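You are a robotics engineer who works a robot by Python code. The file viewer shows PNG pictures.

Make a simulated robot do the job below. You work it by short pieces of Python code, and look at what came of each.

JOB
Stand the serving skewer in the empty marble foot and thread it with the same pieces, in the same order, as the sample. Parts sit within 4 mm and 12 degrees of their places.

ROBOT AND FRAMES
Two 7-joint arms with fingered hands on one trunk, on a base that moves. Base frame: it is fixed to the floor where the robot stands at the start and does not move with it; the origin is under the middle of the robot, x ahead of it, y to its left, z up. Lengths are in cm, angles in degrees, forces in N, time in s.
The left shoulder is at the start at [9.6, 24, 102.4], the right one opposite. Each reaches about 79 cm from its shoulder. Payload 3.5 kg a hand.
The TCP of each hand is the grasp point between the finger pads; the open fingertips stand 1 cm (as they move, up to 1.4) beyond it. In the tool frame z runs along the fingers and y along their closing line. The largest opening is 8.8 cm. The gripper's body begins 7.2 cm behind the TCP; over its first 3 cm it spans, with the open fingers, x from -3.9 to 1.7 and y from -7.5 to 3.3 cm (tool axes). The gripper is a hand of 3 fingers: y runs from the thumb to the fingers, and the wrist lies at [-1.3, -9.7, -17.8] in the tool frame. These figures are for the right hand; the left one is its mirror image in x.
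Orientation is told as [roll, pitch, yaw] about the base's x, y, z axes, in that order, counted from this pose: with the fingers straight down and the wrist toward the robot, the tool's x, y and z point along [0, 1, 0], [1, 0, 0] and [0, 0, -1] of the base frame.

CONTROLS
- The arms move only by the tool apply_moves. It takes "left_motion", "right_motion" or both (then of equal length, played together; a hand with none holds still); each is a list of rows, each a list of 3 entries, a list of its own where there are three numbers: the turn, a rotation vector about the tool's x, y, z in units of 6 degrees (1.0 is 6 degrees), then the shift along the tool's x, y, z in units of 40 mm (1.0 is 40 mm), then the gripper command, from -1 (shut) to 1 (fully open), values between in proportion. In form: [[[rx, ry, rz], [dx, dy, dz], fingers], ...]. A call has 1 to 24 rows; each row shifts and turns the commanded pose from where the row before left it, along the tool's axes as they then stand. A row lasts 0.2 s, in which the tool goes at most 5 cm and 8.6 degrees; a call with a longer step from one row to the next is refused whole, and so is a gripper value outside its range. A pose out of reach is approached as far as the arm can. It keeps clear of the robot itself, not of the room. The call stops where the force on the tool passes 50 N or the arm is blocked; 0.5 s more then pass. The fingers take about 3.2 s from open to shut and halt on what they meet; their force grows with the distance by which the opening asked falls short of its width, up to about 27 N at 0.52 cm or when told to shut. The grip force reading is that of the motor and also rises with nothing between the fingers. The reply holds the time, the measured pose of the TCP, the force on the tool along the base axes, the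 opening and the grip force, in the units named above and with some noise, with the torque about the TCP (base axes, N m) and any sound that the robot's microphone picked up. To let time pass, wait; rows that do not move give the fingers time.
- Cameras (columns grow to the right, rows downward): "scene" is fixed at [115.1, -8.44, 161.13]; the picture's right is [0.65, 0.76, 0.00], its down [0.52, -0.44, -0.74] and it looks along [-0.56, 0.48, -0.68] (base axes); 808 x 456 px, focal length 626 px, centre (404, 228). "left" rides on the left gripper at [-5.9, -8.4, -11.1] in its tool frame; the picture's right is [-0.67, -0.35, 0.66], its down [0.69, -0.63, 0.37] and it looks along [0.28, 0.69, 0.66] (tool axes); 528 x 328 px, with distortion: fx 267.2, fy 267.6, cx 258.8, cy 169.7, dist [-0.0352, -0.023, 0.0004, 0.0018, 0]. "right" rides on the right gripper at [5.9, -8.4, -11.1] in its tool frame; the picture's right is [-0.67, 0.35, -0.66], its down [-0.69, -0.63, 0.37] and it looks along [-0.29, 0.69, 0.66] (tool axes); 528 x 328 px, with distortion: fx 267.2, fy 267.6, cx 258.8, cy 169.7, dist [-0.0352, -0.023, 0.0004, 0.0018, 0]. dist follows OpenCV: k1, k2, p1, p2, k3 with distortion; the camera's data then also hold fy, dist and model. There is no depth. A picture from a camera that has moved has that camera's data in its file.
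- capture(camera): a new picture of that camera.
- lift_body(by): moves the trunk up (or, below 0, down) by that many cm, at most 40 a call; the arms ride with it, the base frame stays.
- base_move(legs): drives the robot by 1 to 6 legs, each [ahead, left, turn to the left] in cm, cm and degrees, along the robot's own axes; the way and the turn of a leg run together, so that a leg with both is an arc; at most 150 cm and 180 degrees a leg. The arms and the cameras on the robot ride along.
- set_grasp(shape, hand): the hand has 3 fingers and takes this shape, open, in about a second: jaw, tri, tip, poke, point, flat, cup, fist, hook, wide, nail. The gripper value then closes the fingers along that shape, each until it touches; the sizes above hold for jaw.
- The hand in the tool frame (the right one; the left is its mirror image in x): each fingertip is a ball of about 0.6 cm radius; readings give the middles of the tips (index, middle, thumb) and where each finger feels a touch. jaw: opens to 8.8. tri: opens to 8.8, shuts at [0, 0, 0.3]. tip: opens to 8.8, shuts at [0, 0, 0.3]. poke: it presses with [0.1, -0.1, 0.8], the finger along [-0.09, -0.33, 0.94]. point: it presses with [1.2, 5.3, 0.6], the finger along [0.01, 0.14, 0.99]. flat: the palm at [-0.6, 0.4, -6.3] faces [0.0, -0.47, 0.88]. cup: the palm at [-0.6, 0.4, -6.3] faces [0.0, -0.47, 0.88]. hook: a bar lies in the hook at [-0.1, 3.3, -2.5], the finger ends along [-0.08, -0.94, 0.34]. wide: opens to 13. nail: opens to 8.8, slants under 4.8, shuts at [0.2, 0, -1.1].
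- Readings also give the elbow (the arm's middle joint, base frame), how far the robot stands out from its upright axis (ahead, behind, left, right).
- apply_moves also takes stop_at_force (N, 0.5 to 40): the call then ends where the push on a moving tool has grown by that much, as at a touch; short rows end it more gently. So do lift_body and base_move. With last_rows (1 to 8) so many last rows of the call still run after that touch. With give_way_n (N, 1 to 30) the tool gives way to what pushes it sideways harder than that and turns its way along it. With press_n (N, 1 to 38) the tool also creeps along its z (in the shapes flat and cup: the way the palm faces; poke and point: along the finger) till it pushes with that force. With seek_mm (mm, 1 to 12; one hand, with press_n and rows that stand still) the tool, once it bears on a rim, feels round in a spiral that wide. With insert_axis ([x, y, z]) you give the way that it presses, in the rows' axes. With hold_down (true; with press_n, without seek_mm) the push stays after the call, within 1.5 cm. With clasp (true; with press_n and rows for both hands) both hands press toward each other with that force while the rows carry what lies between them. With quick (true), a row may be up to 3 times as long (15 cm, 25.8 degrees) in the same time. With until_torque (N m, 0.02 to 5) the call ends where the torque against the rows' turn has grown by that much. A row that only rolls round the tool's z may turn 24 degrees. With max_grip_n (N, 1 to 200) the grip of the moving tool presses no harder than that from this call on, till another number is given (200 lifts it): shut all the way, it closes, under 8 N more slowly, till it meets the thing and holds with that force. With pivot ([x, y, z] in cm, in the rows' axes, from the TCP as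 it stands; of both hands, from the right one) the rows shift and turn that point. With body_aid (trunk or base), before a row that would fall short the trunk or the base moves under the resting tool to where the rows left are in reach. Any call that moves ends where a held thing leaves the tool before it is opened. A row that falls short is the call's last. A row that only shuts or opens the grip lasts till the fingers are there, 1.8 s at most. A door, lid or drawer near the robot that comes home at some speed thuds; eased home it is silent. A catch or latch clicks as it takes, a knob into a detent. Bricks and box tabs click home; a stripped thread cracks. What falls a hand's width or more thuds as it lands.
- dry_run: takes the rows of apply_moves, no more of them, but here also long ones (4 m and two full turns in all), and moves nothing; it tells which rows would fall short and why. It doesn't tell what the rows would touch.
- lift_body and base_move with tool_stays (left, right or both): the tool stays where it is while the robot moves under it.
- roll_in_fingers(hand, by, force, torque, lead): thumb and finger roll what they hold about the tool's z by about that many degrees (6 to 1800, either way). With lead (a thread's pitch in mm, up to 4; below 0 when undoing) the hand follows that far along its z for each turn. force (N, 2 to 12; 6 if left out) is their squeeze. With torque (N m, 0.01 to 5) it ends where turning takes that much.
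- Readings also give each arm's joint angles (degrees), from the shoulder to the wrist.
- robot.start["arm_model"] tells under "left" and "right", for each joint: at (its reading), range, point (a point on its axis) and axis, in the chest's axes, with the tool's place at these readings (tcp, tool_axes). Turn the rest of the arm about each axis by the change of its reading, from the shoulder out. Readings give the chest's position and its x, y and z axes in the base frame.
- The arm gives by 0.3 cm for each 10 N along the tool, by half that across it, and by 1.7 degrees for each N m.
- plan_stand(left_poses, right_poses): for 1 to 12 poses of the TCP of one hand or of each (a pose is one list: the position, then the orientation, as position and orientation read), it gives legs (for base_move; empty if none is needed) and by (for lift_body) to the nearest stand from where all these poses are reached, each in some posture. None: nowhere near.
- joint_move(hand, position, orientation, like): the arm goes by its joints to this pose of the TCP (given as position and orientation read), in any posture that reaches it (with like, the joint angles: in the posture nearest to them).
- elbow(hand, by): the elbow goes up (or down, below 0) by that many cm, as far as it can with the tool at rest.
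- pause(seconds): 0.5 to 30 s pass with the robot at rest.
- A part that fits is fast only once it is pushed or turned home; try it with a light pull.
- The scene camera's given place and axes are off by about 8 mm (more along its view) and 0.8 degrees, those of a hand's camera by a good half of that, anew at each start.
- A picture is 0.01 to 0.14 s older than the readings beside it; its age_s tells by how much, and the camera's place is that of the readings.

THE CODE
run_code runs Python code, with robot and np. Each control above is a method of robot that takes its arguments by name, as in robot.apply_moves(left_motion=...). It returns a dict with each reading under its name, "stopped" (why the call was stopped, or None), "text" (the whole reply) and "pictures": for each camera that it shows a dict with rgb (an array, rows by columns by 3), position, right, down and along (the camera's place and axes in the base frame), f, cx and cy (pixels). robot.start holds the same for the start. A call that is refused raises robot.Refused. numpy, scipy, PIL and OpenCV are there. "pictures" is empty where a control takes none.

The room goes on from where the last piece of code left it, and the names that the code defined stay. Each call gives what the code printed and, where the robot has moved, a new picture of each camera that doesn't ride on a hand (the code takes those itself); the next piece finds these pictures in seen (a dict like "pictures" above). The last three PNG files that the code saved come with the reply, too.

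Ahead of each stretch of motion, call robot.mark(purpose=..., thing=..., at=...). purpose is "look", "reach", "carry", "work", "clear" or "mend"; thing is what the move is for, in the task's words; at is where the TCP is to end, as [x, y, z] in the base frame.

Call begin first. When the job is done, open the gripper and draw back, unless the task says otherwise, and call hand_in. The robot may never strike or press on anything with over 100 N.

Request:
begin()

```text
The code runs in /workdir/runs/start0.
time_s: 0.0
left_position: [37.87, 38.77, 115.08]
left_orientation: [-0.1, -0.1, -0.1]
left_ft_force: [0.9, 0.2, 0.9]
left_ft_torque: [0.0, 0.01, 0.02]
left_grip_width: 8.76
left_finger_force: 0.1
left_shape: jaw
left_fingertips: [[-0.49, 4.91, 0.17], [0.9, 4.96, 0.23], [-0.01, -4.96, 0.12]]
left_joint angles: [2.6, 104.3, 71.2, 108.3, 153.4, -133.1, 82.3]
left_elbow: [13.2, 52.41, 112.02]
right_position: [40.42, -2.43, 118.24]
right_orientation: [0.0, 0.2, 0.1]
right_ft_force: [0.8, 0.2, 0.8]
right_ft_torque: [-0.01, -0.01, -0.01]
right_grip_width: 8.78
right_finger_force: 0.1
right_shape: jaw
right_fingertips: [[0.52, 4.95, 0.23], [-0.9, 5.04, 0.32], [0.02, -5.0, 0.06]]
right_joint angles: [158.2, 56.0, -79.8, 104.2, -110.9, 117.6, -136.5]
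right_elbow: [27.94, -31.82, 129.42]
trunk travel left (down, up): [-12.2, 33.3]
robot x, y, heading: [0.04, -0.05, 0.0]
stands out: [46.8, 23.8, 59.3, 37.2]
chest position: [5.9, 0.09, 103.43]
chest axes: [[0.957, -0.0004, -0.29], [0.0, 1.0, -0.0013], [0.29, 0.0012, 0.957]]
at 0 s; pictures: scene
```

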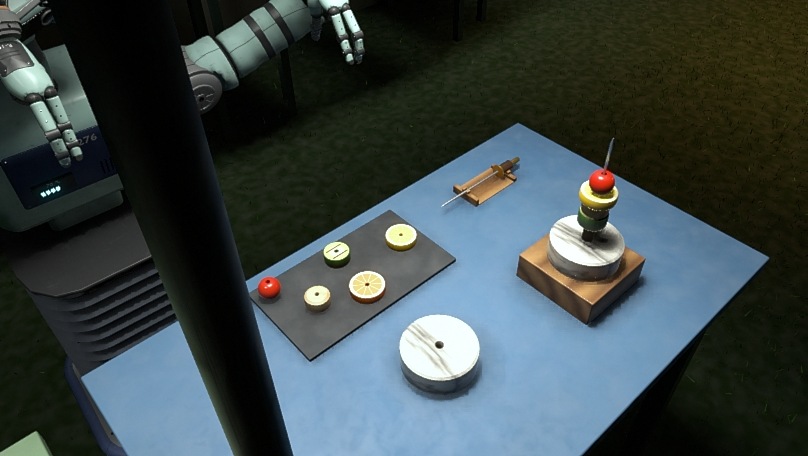

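```python
from PIL import Image
import cv2, os
print(robot.start.keys())
print(robot.start['arm_model'])
pics={}
for c in ['scene','left','right']:
    r=robot.capture(camera=c)
    p=r['pictures'][c]; pics[c]=p
    print(c,{k:v for k,v in p.items() if k!='rgb'})
im=Image.fromarray(pics['scene']['rgb'])
im.crop((420,110,690,340)).resize((1350,1150),Image.BICUBIC).save('a.png')
im.crop((240,190,500,410)).resize((1300,1100),Image.BICUBIC).save('b.png')
Image.fromarray(np.vstack([pics['left']['rgb'],pics['right']['rgb']])).resize((1056,1312),Image.BICUBIC).save('c.png')
```

```text
dict_keys(['stopped', 'text', 'time_s', 'left_position', 'left_orientation', 'left_ft_force', 'left_ft_torque', 'left_grip_width', 'left_finger_force', 'left_shape', 'left_fingertips', 'left_joint angles', 'left_elbow', 'right_position', 'right_orientation', 'right_ft_force', 'right_ft_torque', 'right_grip_width', 'right_finger_force', 'right_shape', 'right_fingertips', 'right_joint angles', 'right_elbow', 'trunk travel left (down, up)', 'robot x, y, heading', 'stands out', 'chest position', 'chest axes', 'pictures', 'arm_model'])
{'left': {'at': [2.6, 104.31, 71.2, 108.26, 153.36, -133.12, 82.32], 'range': [[-66.0, 170.0], [-23.0, 147.0], [-147.0, 147.0], [2.0, 144.0], [-164.0, 164.0], [-164.0, 164.0], [-172.0, 172.0]], 'point': [[3.64, 17.17, 0.07], [3.73, 23.91, 0.08], [3.74, 32.66, 2.33], [4.56, 52.39, 10.25], [7.21, 49.97, 19.15], [12.31, 39.66, 34.82], [16.76, 39.66, 31.59]], 'axis': [[0.0013, -0.955, -0.2967], [0.9988, -0.0131, 0.0465], [-0.0011, -0.9686, -0.2485], [0.9611, 0.0676, -0.2679], [-0.262, 0.5306, -0.8061], [-0.9089, -0.115, -0.4008], [-0.8092, -0.0013, 0.5875]], 'slides': [False, False, False, False, False, False, False], 'tcp': [26.77, 38.42, 20.65], 'tool_axes': [[-0.0001, 1.0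, 0.0021], [0.9562, -0.0005, 0.2927], [0.2927, 0.0021, -0.9562]]}, 'right': {'at': [158.22, 55.99, -79.84, 104.25, -110.85, 117.62, -136.52], 'range': [[-66.0, 170.0], [-23.0, 147.0], [-147.0, 147.0], [2.0, 144.0], [-164.0, 164.0], [-164.0, 164.0], [-172.0, 172.0]], 'point': [[3.66, -17.43, 0.03], [4.39, -23.04, 3.69], [6.97, -26.53, 11.62], [13.2, -32.0, 31.21], [13.96, -23.39, 35.37], [13.79, -4.19, 38.42], [18.24, -4.18, 35.18]], 'axis': [[-0.0006, -0.9557, 0.2943], [0.9298, -0.1089, -0.3517], [0.2865, -0.3857, 0.877], [-0.956, -0.0544, 0.2884], [-0.0089, 0.9876, 0.1567], [0.0528, 0.6299, -0.7749], [0.8083, 0.002, -0.5888]], 'slides': [False, False, False, False, False, False, False], 'tcp': [28.23, -2.88, 24.23], 'tool_axes': [[-0.0011, 1.0, 0.0019], [0.9567, 0.0005, 0.2912], [0.2912, 0.0022, -0.9567]]}}
scene {'position': array([115.1 ,  -8.44, 161.13]), 'right': array([0.6455, 0.7638, 0.    ]), 'down': array([ 0.5166, -0.4366, -0.7365]), 'along': array([-0.5625,  0.4754, -0.6764]), 'f': 626.4, 'cx': 404.0, 'cy': 228.0, 'age_s': 0.109}
left {'position': array([ 29.57,  32.92, 126.26]), 'right': array([-0.3481, -0.6699, -0.6557]), 'down': array([-0.6287,  0.6858, -0.3668]), 'along': array([ 0.6954,  0.2846, -0.6599]), 'f': 267.2, 'cx': 258.8, 'cy': 169.7, 'fy': 267.6, 'dist': array([-0.0352, -0.023 ,  0.0004,  0.0018,  0.    ]), 'model': 'radial', 'age_s': 0.021}
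right {'position': array([ 32.01,   3.33, 129.34]), 'right': array([ 0.3492, -0.6705,  0.6546]), 'down': array([-0.6295, -0.6853, -0.3662]), 'along': array([ 0.6942, -0.2842, -0.6614]), 'f': 267.2, 'cx': 258.8, 'cy': 169.7, 'fy': 267.6, 'dist': array([-0.0352, -0.023 ,  0.0004,  0.0018,  0.    ]), 'model': 'radial', 'age_s': 0.028}
at 0 s; pictures: a.png, b.png, c.png
```

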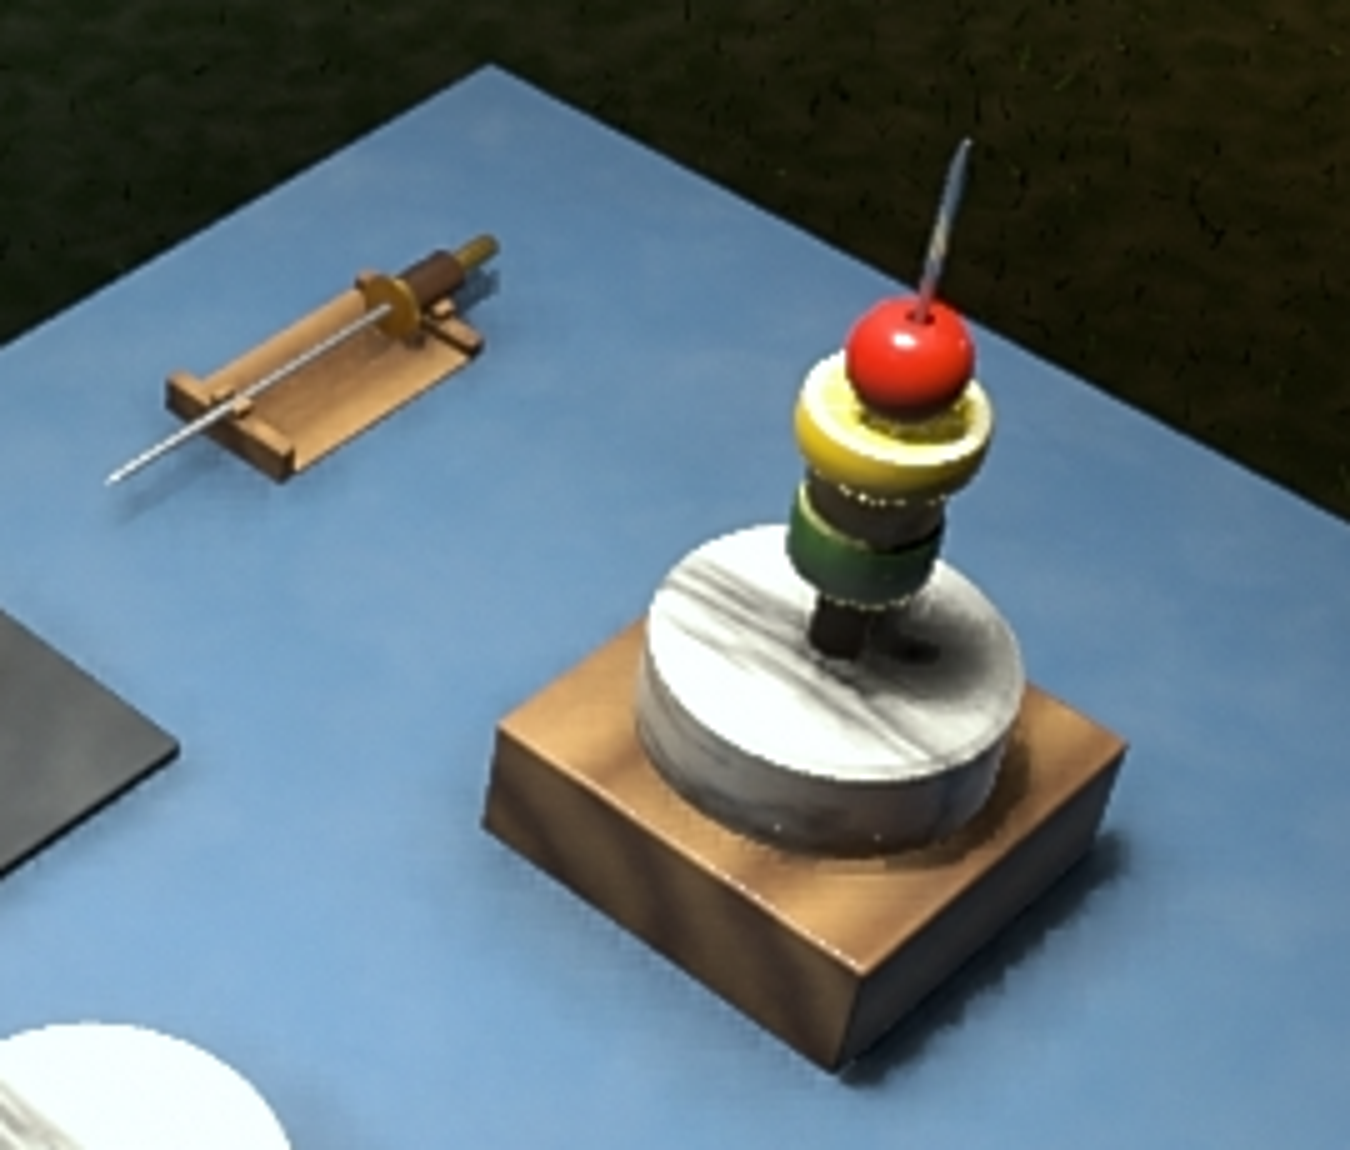

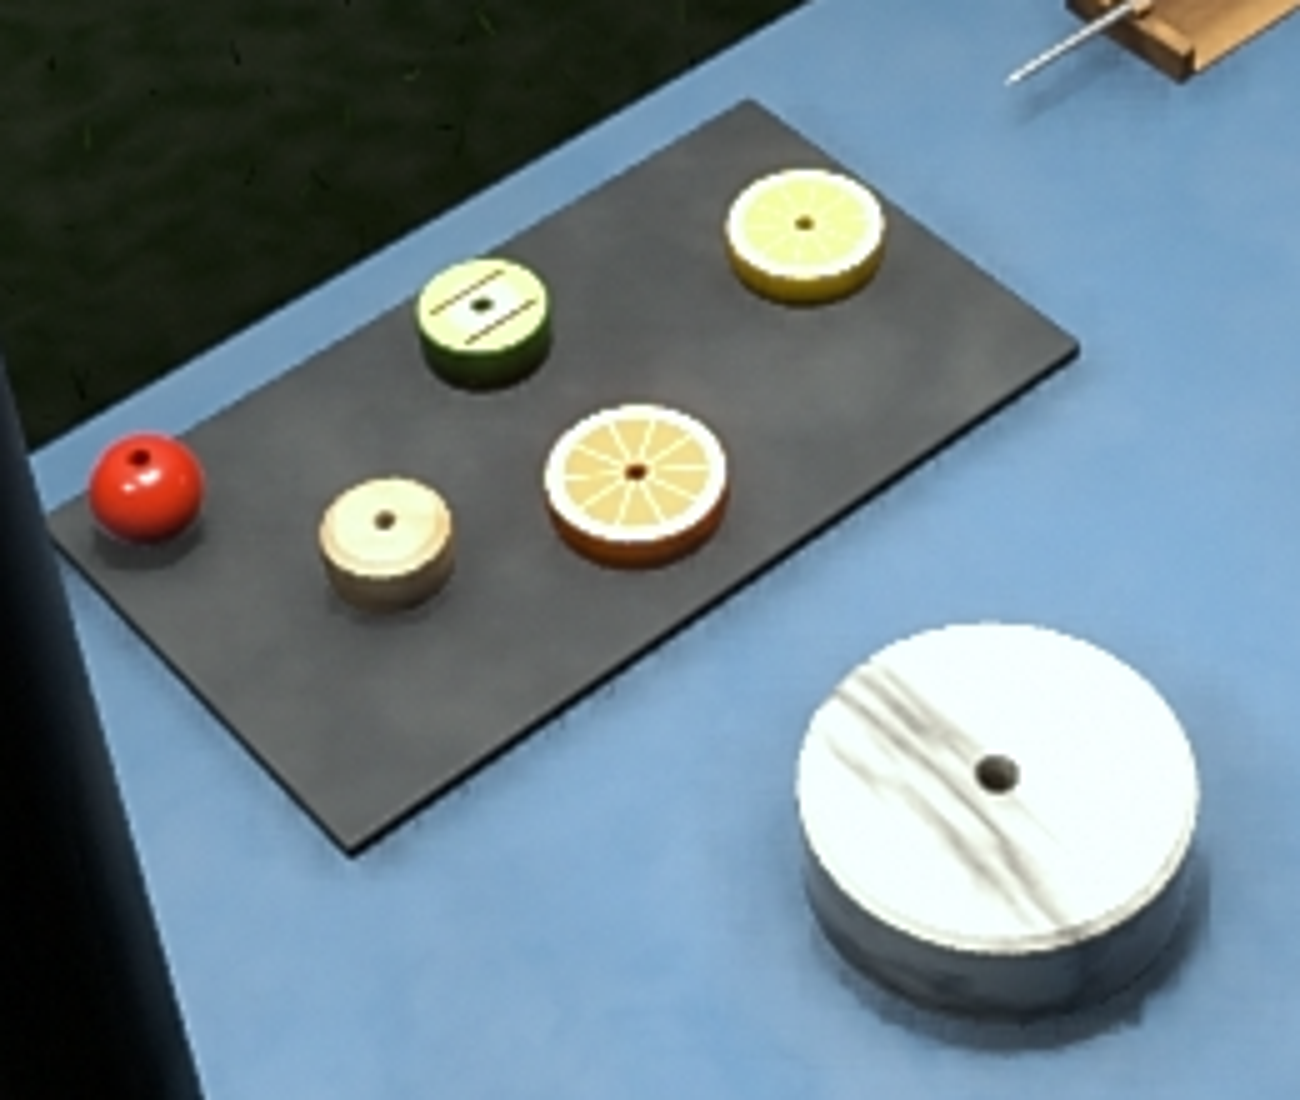

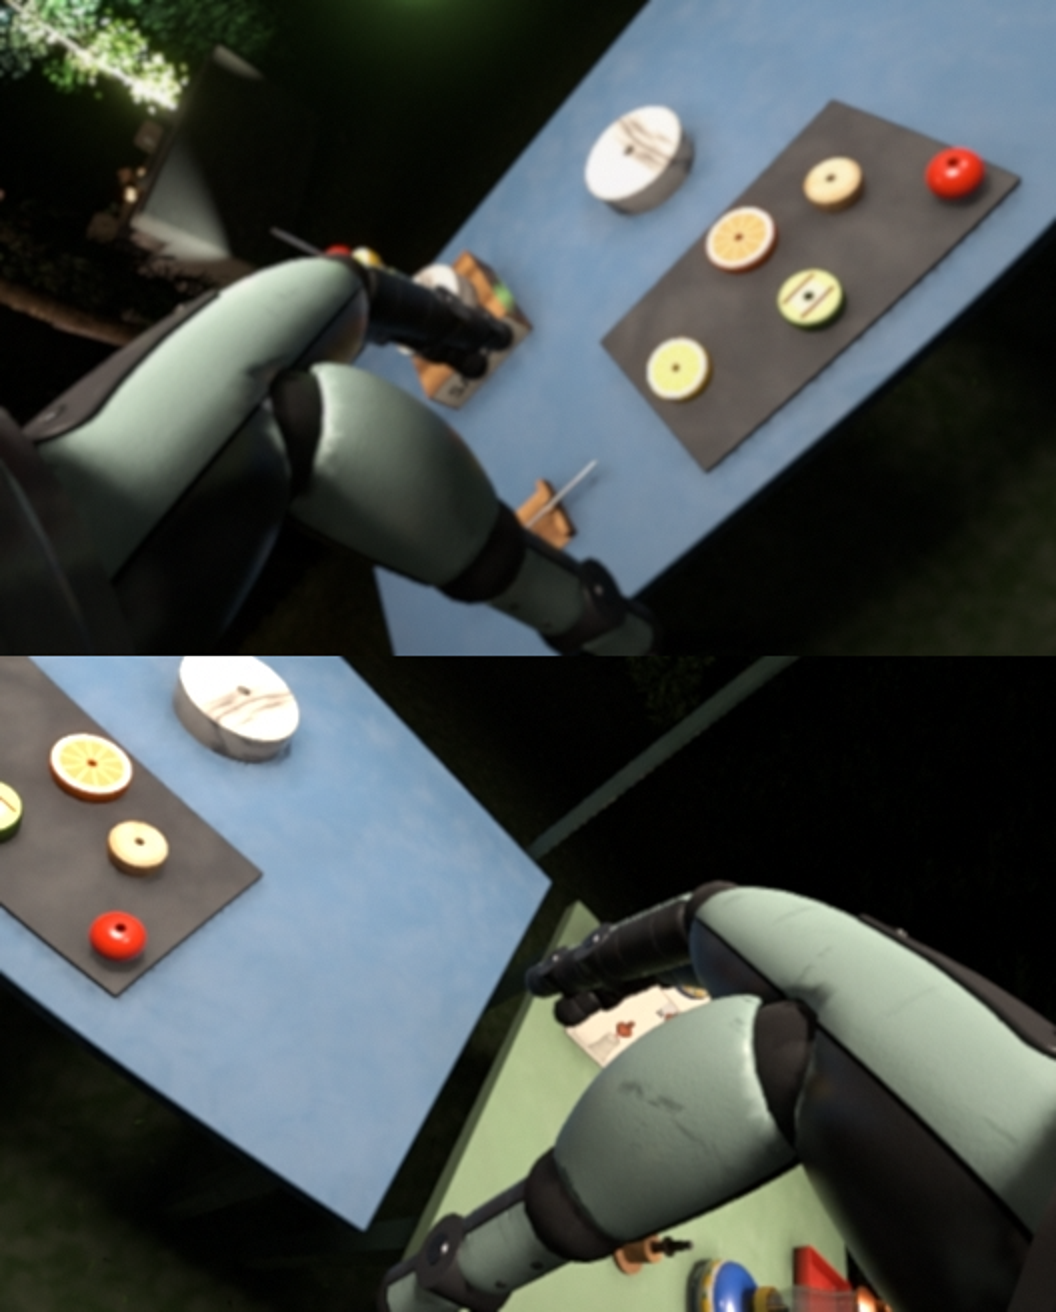

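```python
from PIL import ImageDraw
from scipy.spatial.transform import Rotation as Rot
from scipy.optimize import least_squares
np.set_printoptions(precision=3,suppress=True,linewidth=150)
def cap(c,n=6):
    L=[]
    for i in range(n):
        r=robot.capture(camera=c); L.append(r['pictures'][c])
    p=dict(L[-1]); p['rgb']=np.mean([q['rgb'].astype(float) for q in L],0).round().astype(np.uint8)
    for k in ['position','right','down','along']: p[k]=np.mean([q[k] for q in L],0)
    p['cam']=c; p['r']={k:v for k,v in r.items() if k not in('pictures',)}
    return p
def zoom(p,box,s,name=None,gamma=1.0,pts=None,step=10):
    a=p['rgb'] if isinstance(p,dict) else p
    a=(255*(a/255.)**gamma).astype(np.uint8)
    x0,y0,x1,y1=box
    im=Image.fromarray(a).crop(box).resize(((x1-x0)*s,(y1-y0)*s),Image.BICUBIC)
    d=ImageDraw.Draw(im)
    for x in range((x0//step+1)*step,x1,step):
        X=(x-x0+.5)*s; d.line([X,0,X,8],fill='yellow'); d.text((X-8,10),str(x),fill='yellow')
    for y in range((y0//step+1)*step,y1,step):
        Y=(y-y0+.5)*s; d.line([0,Y,8,Y],fill='yellow'); d.text((10,Y-5),str(y),fill='yellow')
    if pts is not None:
        for u,v in pts:
            X=(u-x0+.5)*s;Y=(v-y0+.5)*s
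            d.ellipse([X-1.5,Y-1.5,X+1.5,Y+1.5],fill='magenta')
    if name: im.save(name)
    return im
S0=cap('scene',10);L0=cap('left',10);R0=cap('right',10)
print(S0['r'])
zoom(S0,(430,145,530,215),14,'a.png',0.8)
zoom(S0,(560,125,640,255),10,'b.png',0.6)
zoom(S0,(0,0,808,456),2,'c.png',0.6,step=50)
```

```text
{'stopped': None, 'text': 'taken', 'taken': ''}
at 0 s; pictures: a.png, b.png, c.png
```

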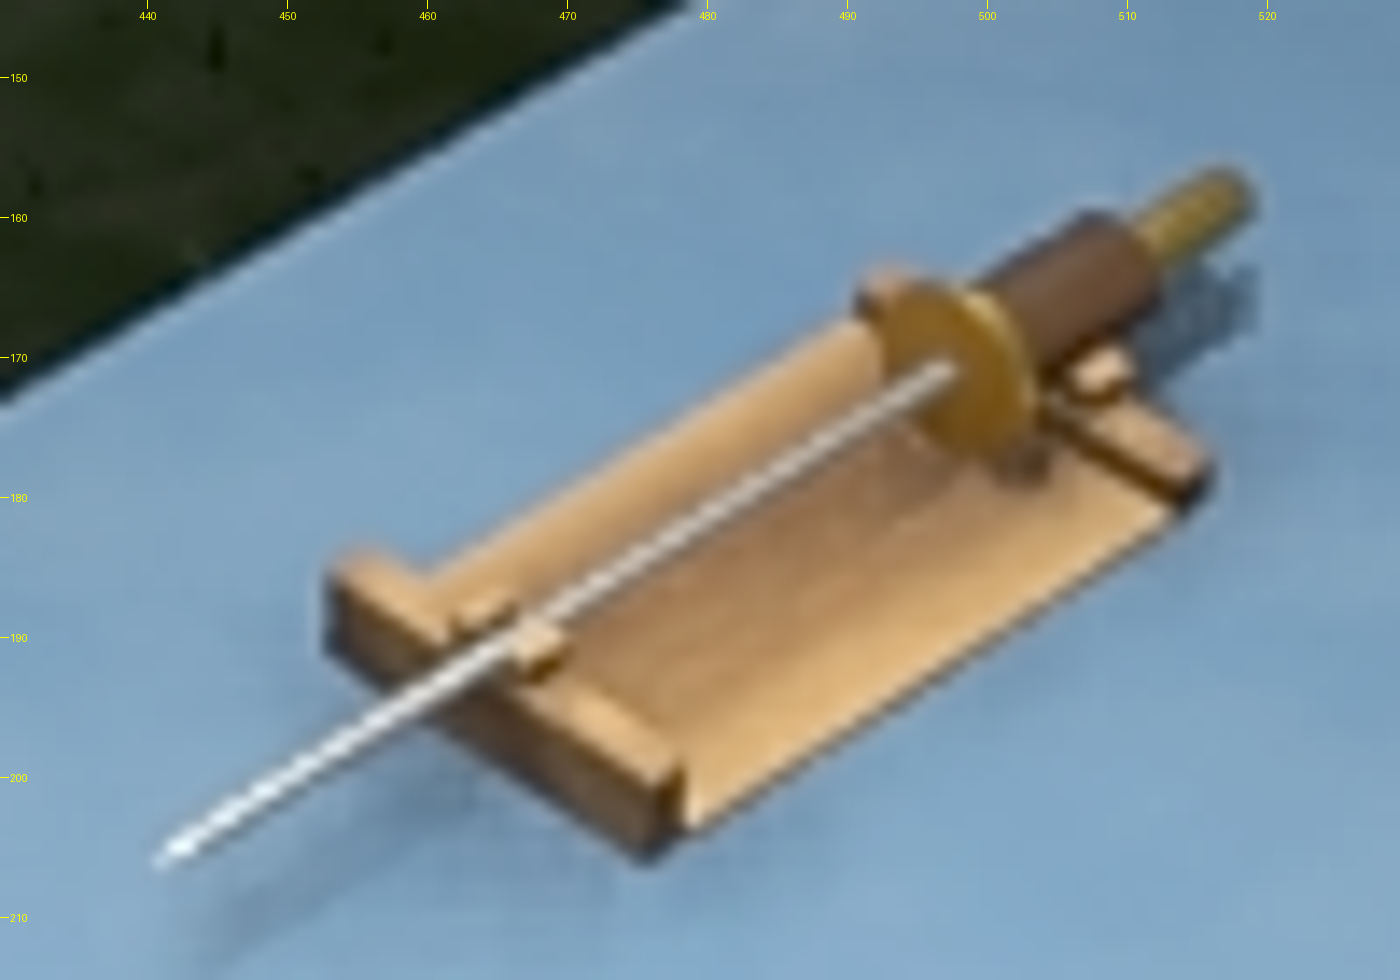

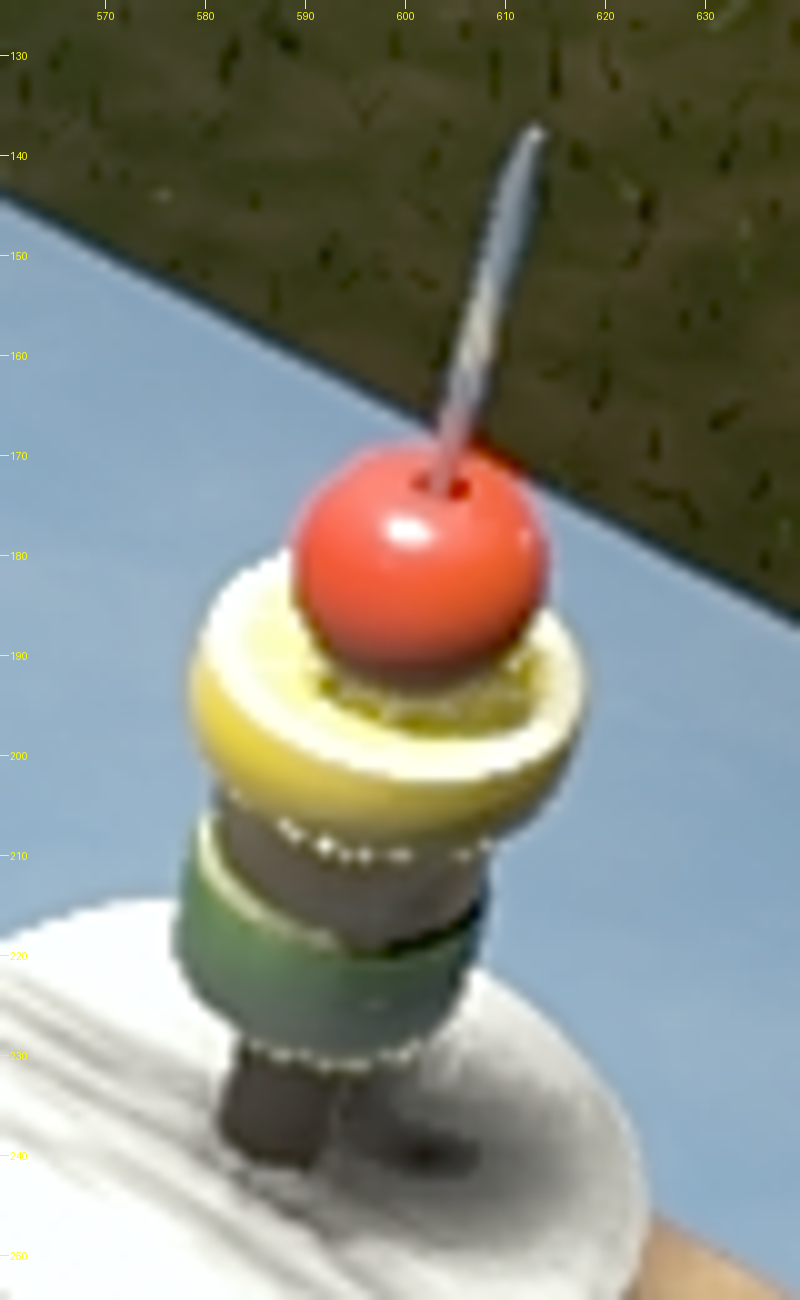

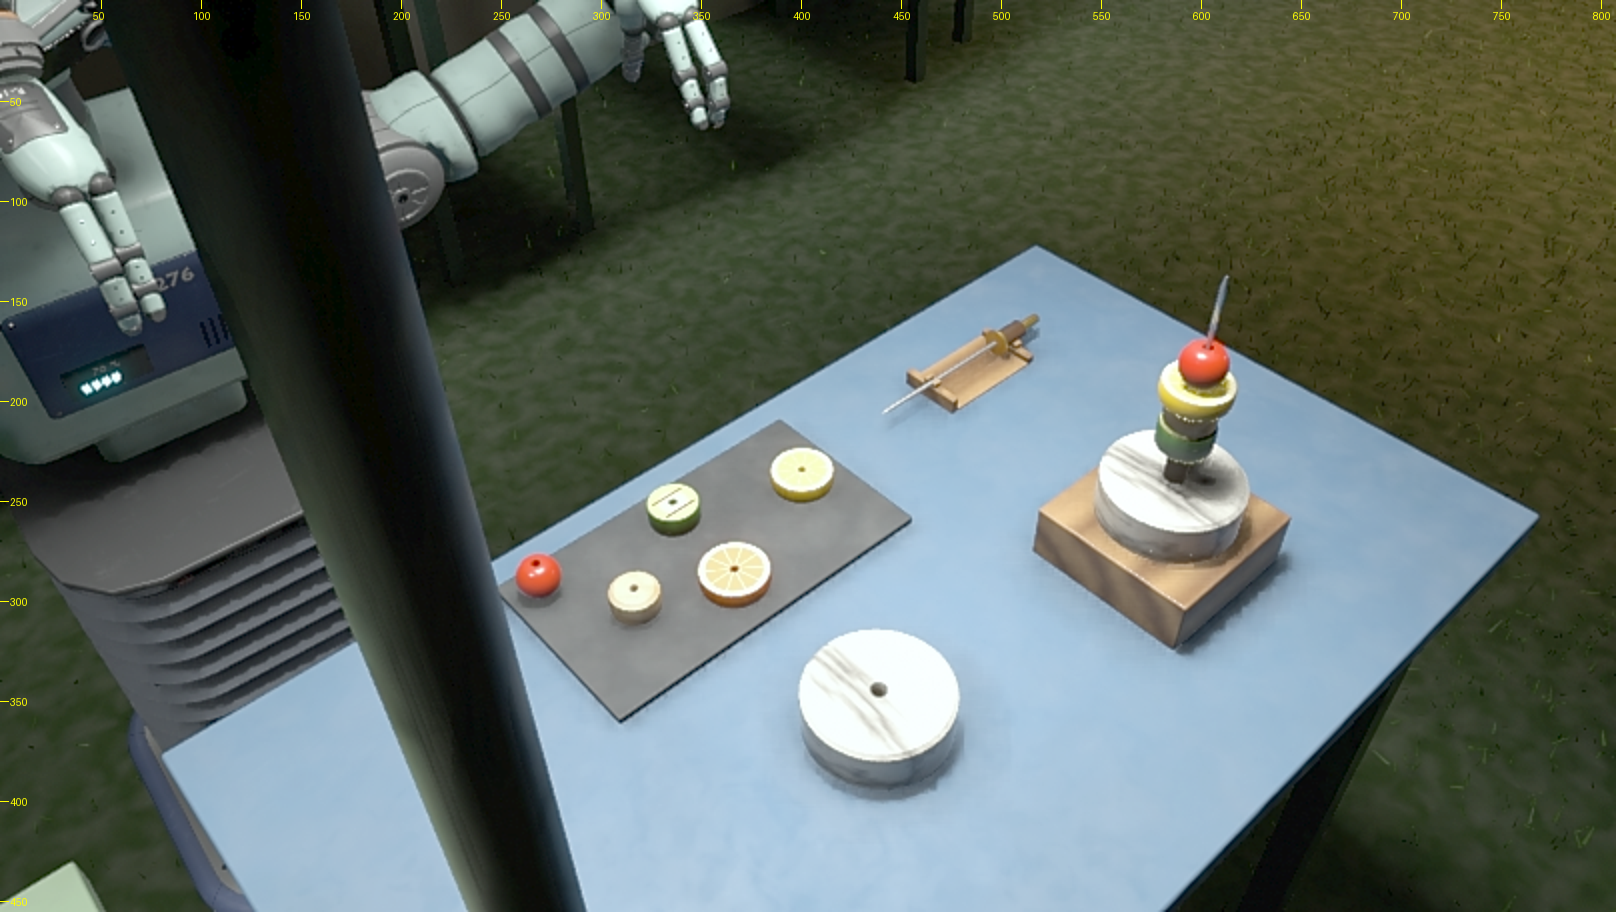

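```python
zoom(L0,(240,30,528,290),5,'a.png',0.8)
zoom(R0,(0,0,290,300),4,'b.png',0.8)
zoom(S0,(240,200,490,400),6,'c.png',0.8)
```

```text
at 0 s; pictures: a.png, b.png, c.png
```

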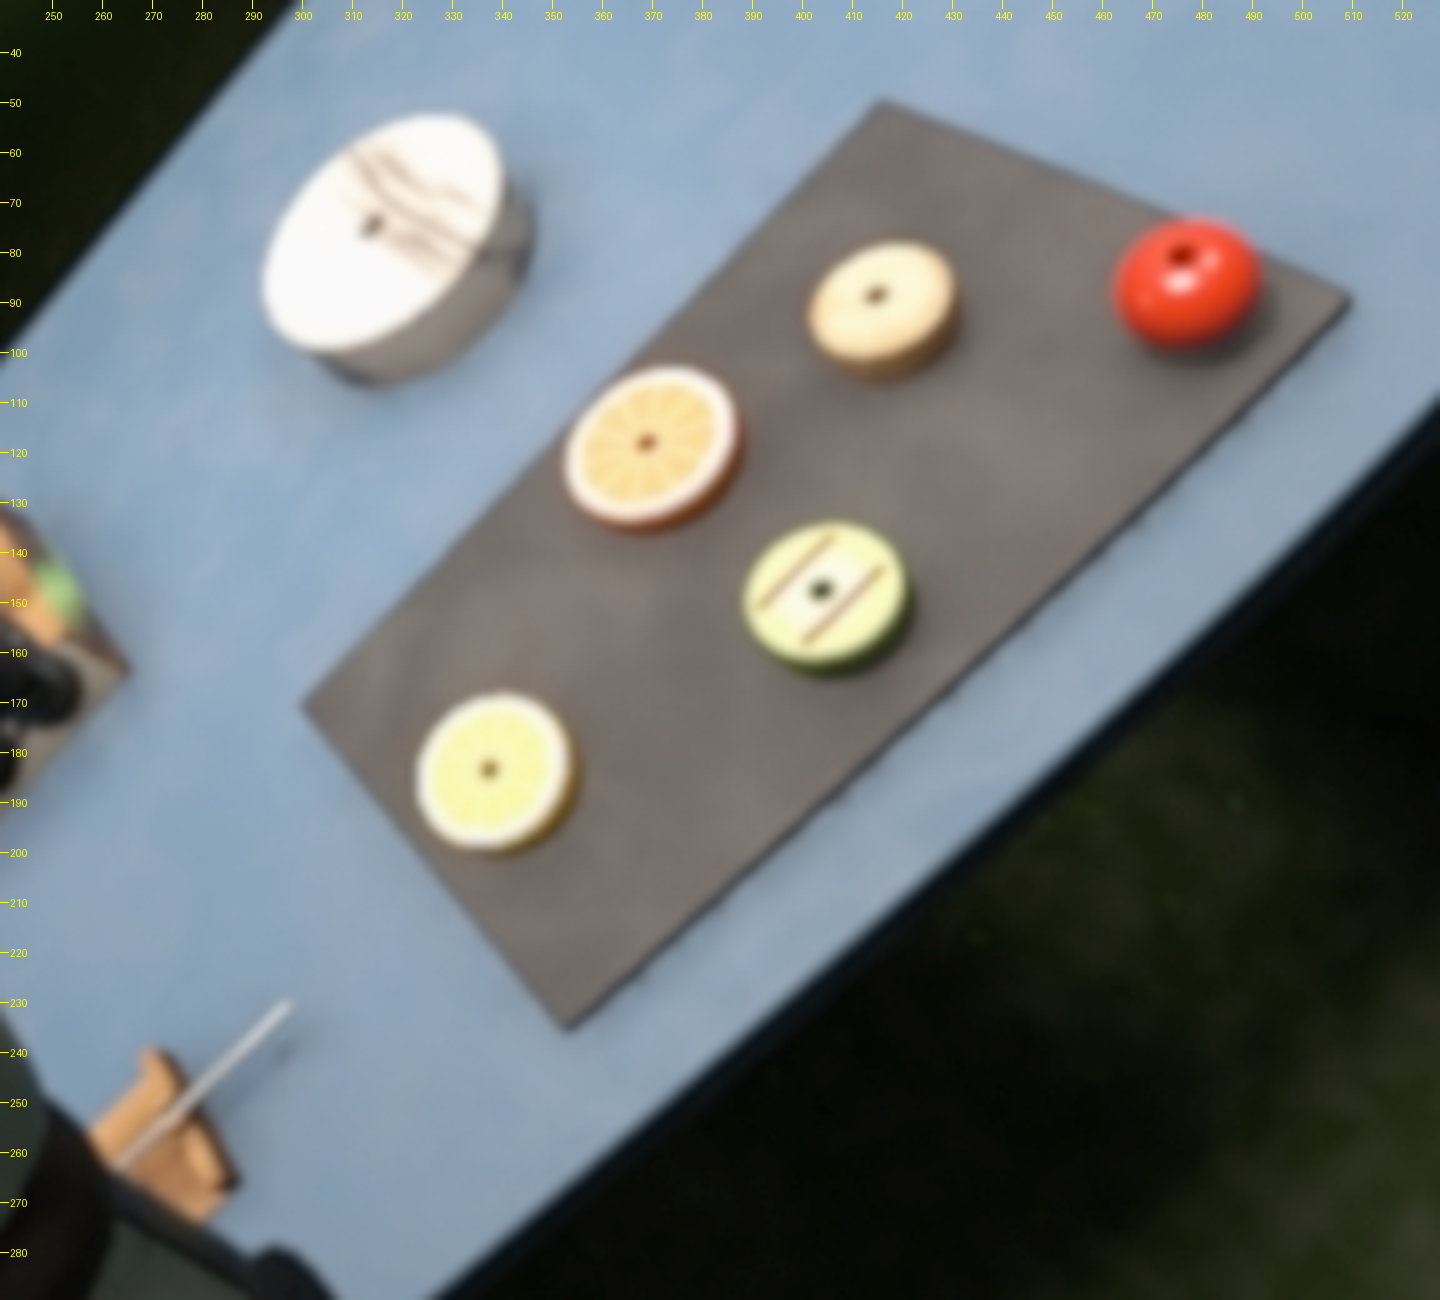

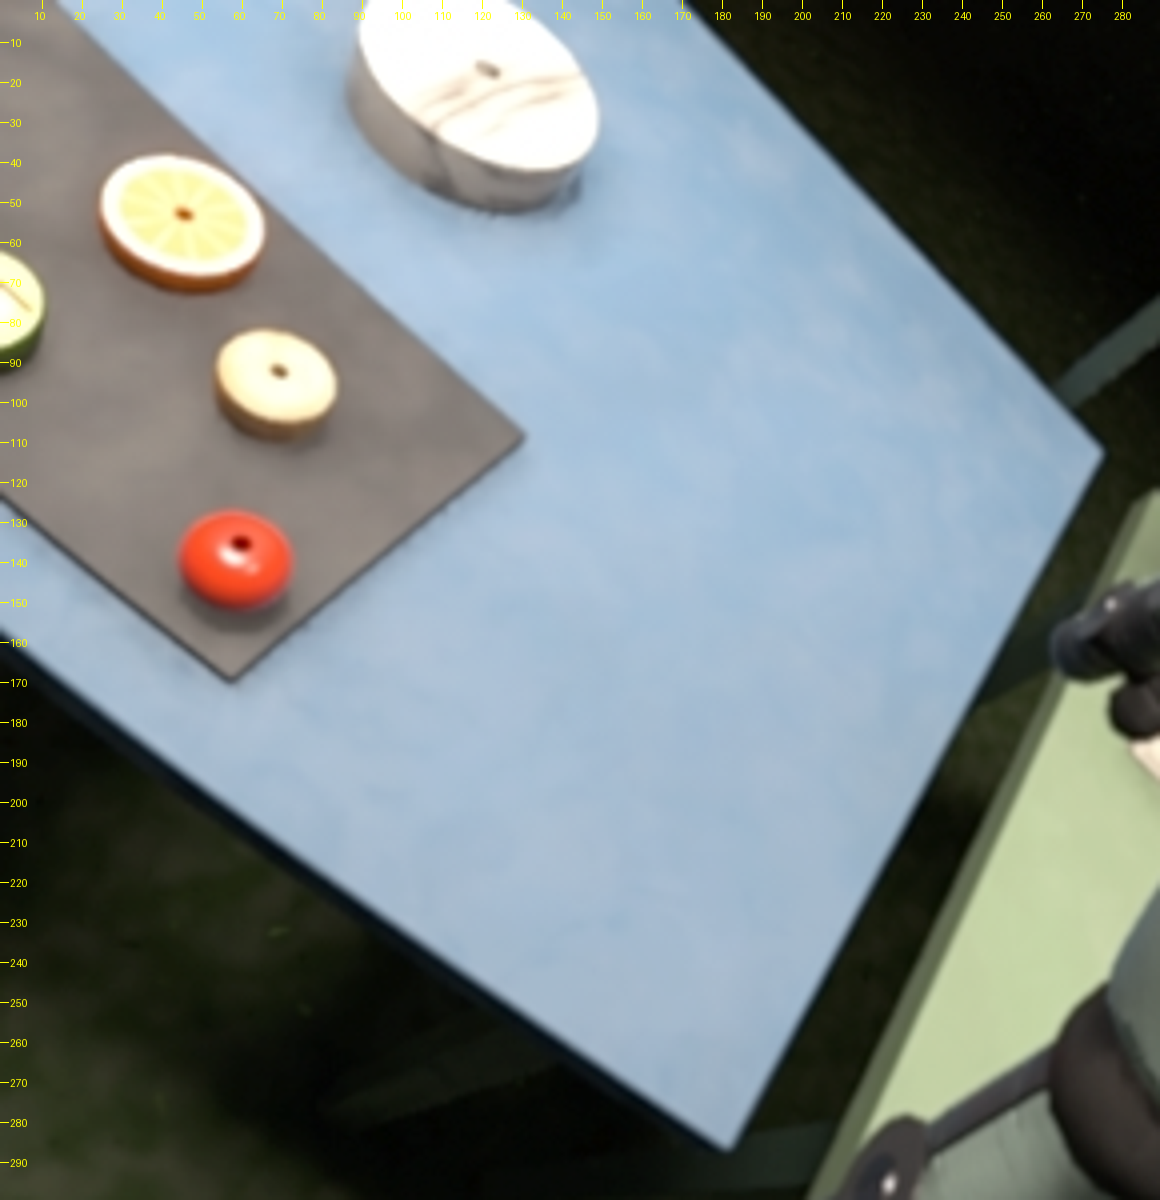

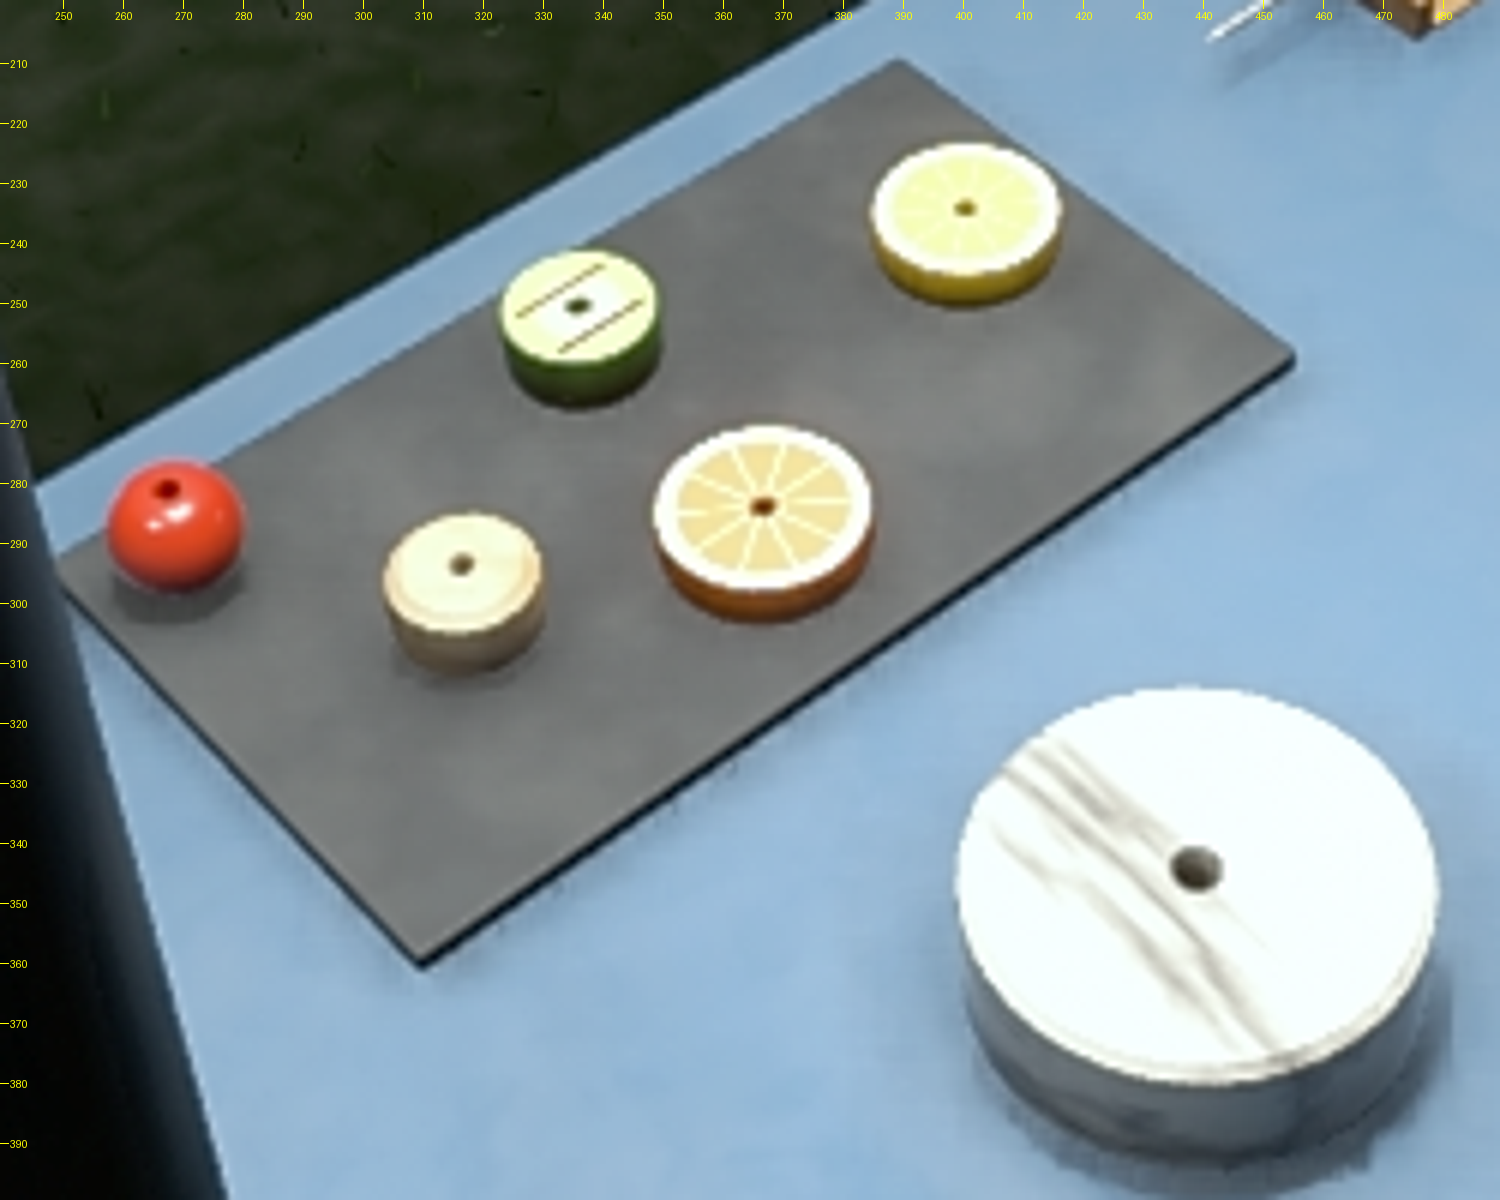

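```python
R0m=np.array([[0,1,0],[1,0,0],[0,0,-1.]]).T
def ori2R(o): return Rot.from_euler('xyz',o,degrees=True).as_matrix()@R0m
def R2ori(R): return Rot.from_matrix(R@R0m.T).as_euler('xyz',degrees=True)
CE={'scene':np.zeros(6),'left':np.zeros(6),'right':np.zeros(6)}
def campose(p,ce=None):
    e=(CE if ce is None else ce)[p['cam']]
    R=np.array([p['right'],p['down'],p['along']]).T
    U,_,Vt=np.linalg.svd(R);R=U@Vt
    return np.array(p['position'])+R@e[:3], R@Rot.from_rotvec(np.radians(e[3:])).as_matrix()
def proj(p,X,ce=None):
    C,R=campose(p,ce); q=(np.atleast_2d(X)-C)@R
    x=q[:,0]/q[:,2];y=q[:,1]/q[:,2]
    if 'dist' in p:
        k1,k2,p1,p2,k3=p['dist'];r2=x*x+y*y;k=1+k1*r2+k2*r2*r2
        x,y=x*k+2*p1*x*y+p2*(r2+2*x*x),y*k+p1*(r2+2*y*y)+2*p2*x*y
    o=np.c_[p['f']*x+p['cx']-.5,p.get('fy',p['f'])*y+p['cy']-.5]
    return o[0] if np.ndim(X)==1 else o
def ray(p,uv,ce=None):
    C,R=campose(p,ce)
    K=np.array([[p['f'],0,p['cx']-.5],[0,p.get('fy',p['f']),p['cy']-.5],[0,0,1]])
    q=cv2.undistortPointsIter(np.array([[uv]],float),K,np.array(p.get('dist',np.zeros(5))),None,None,(3,50,1e-9))[0,0]
    d=R@np.r_[q,1];return C,d/np.linalg.norm(d)
def onz(p,uv,z):
    C,d=ray(p,uv);return C+d*(z-C[2])/d[2]
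def tri(obs):
    A=np.zeros((3,3));b=np.zeros(3)
    for p,uv in obs:
        C,d=ray(p,uv);M=np.eye(3)-np.outer(d,d);A+=M;b+=M@C
    return np.linalg.solve(A,b)
st=robot.start
for h in['left','right']:
    R=ori2R(st[h+'_orientation']);T=np.array(st[h+'_position'])+np.array(st[h+'_fingertips'])@R.T
    print(h,T,proj(S0,T),proj({'left':L0,'right':R0}[h],T))
    globals()['T'+h]=T
a=zoom(S0,(300,10,380,80),8,None,0.7,proj(S0,Tleft));b=zoom(S0,(30,110,110,180),8,None,0.7,proj(S0,Tright))
def hcat(ims,name):
    W=sum(i.width for i in ims);H=max(i.height for i in ims);o=Image.new('RGB',(W,H));x=0
    for i in ims:o.paste(i,(x,0));x+=i.width
    o.save(name)
hcat([a,b],'a.png')
hcat([zoom(L0,(120,100,280,210),6,None,0.5,proj(L0,Tleft)),zoom(R0,(240,120,330,210),6,None,0.5,proj(R0,Tright))],'b.png')
V={'S0':S0,'L0':L0,'R0':R0}
OBS={'foot':{'S0':(438.83,344.25),'L0':(314.1,74.5),'R0':(121.5,16.75)},
'orange':{'S0':(366.75,283.83),'L0':(368.8,117.9),'R0':(45.5,53)},
'mush':{'S0':(316.4,293.6),'L0':(414.9,88.4),'R0':(69.4,92.25)},
'tom':{'S0':(267.4,281.0),'L0':(475.8,80.5),'R0':(59.75,135.25)},
'zuc':{'S0':(335.83,250.4),'L0':(403.8,147.5)},
'lem':{'S0':(400.33,234.17),'L0':(337.4,183.3)},
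'A':{'S0':(389.3,209.0),'L0':(352.9,235.7)},
'B':{'S0':(455.7,258),'L0':(299.3,170.7)},
'C':{'S0':(309.7,359.2),'L0':(415.5,48.9),'R0':(131,108.3)},
'D':{'L0':(509.9,88.1),'R0':(57.3,169.5)},
'tip0':{'S0':(440.6,206),'L0':(297.7,229.7)},
'T1':{'S0':(80.7,376.5),'R0':(181.75,287.5)},
'stip':{'S0':(613,137),'L0':(135.5,114.5)}}
for k,o in OBS.items():
    X=tri([(V[v],uv) for v,uv in o.items()]);print(k,X,[proj(V[v],X)-uv for v,uv in o.items()])
```

```text
left [[ 42.779  38.271 114.919]
 [ 42.832  39.661 114.857]
 [ 32.91   38.768 114.951]] [[330.276  69.663]
 [338.032  67.258]
 [296.944  45.298]] [[247.336 162.207]
 [234.623 175.897]
 [312.262 309.057]]
right [[ 45.368  -1.901 117.993]
 [ 45.46   -3.321 117.902]
 [ 35.42   -2.419 118.197]] [[ 52.984 165.233]
 [ 40.628 171.138]
 [ 21.141 128.115]] [[269.189 159.409]
 [282.041 173.186]
 [206.301 305.646]]
foot [77.105 28.281 89.222] [array([-10.111,   7.134]), array([-4.426,  2.449]), array([-1.26 , -4.123])]
orange [60.128 28.283 87.467] [array([-10.68 ,   6.304]), array([-5.959,  3.637]), array([-1.83 , -5.874])]
mush [57.284 20.724 88.441] [array([-11.524,   5.574]), array([-6.047,  3.917]), array([-3.065, -6.569])]
tom [50.708 16.081 89.248] [array([-12.126,   4.722]), array([-6.236,  4.425]), array([-4.231, -7.915])]
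zuc [51.4  28.94 88.66] [array([-9.046,  2.406]), array([-10.978,   3.562])]
lem [55.01  39.778 87.854] [array([-8.379,  4.363]), array([-9.486,  2.511])]
A [47.257 43.463 86.216] [array([-8.7  ,  4.505]), array([-11.447,   2.42 ])]
B [64.204 44.227 86.109] [array([-7.97 ,  5.283]), array([-7.732,  2.015])]
C [65.    14.005 86.031] [array([-12.379,   5.447]), array([-4.81,  3.52]), array([-2.703, -5.479])]
D [47.974 12.233 85.603] [array([1.432, 0.838]), array([ 1.008, -1.165])]
tip0 [53.777 50.444 87.156] [array([-7.093,  5.31 ]), array([-8.705,  1.993])]
T1 [ 45.724 -11.973  85.613] [array([-13.538,   2.03 ]), array([-7.047, -7.893])]
stip [ 80.156  56.851 112.897] [array([-4.185,  7.535]), array([-6.119,  0.23 ])]
at 0 s; pictures: a.png, b.png
```

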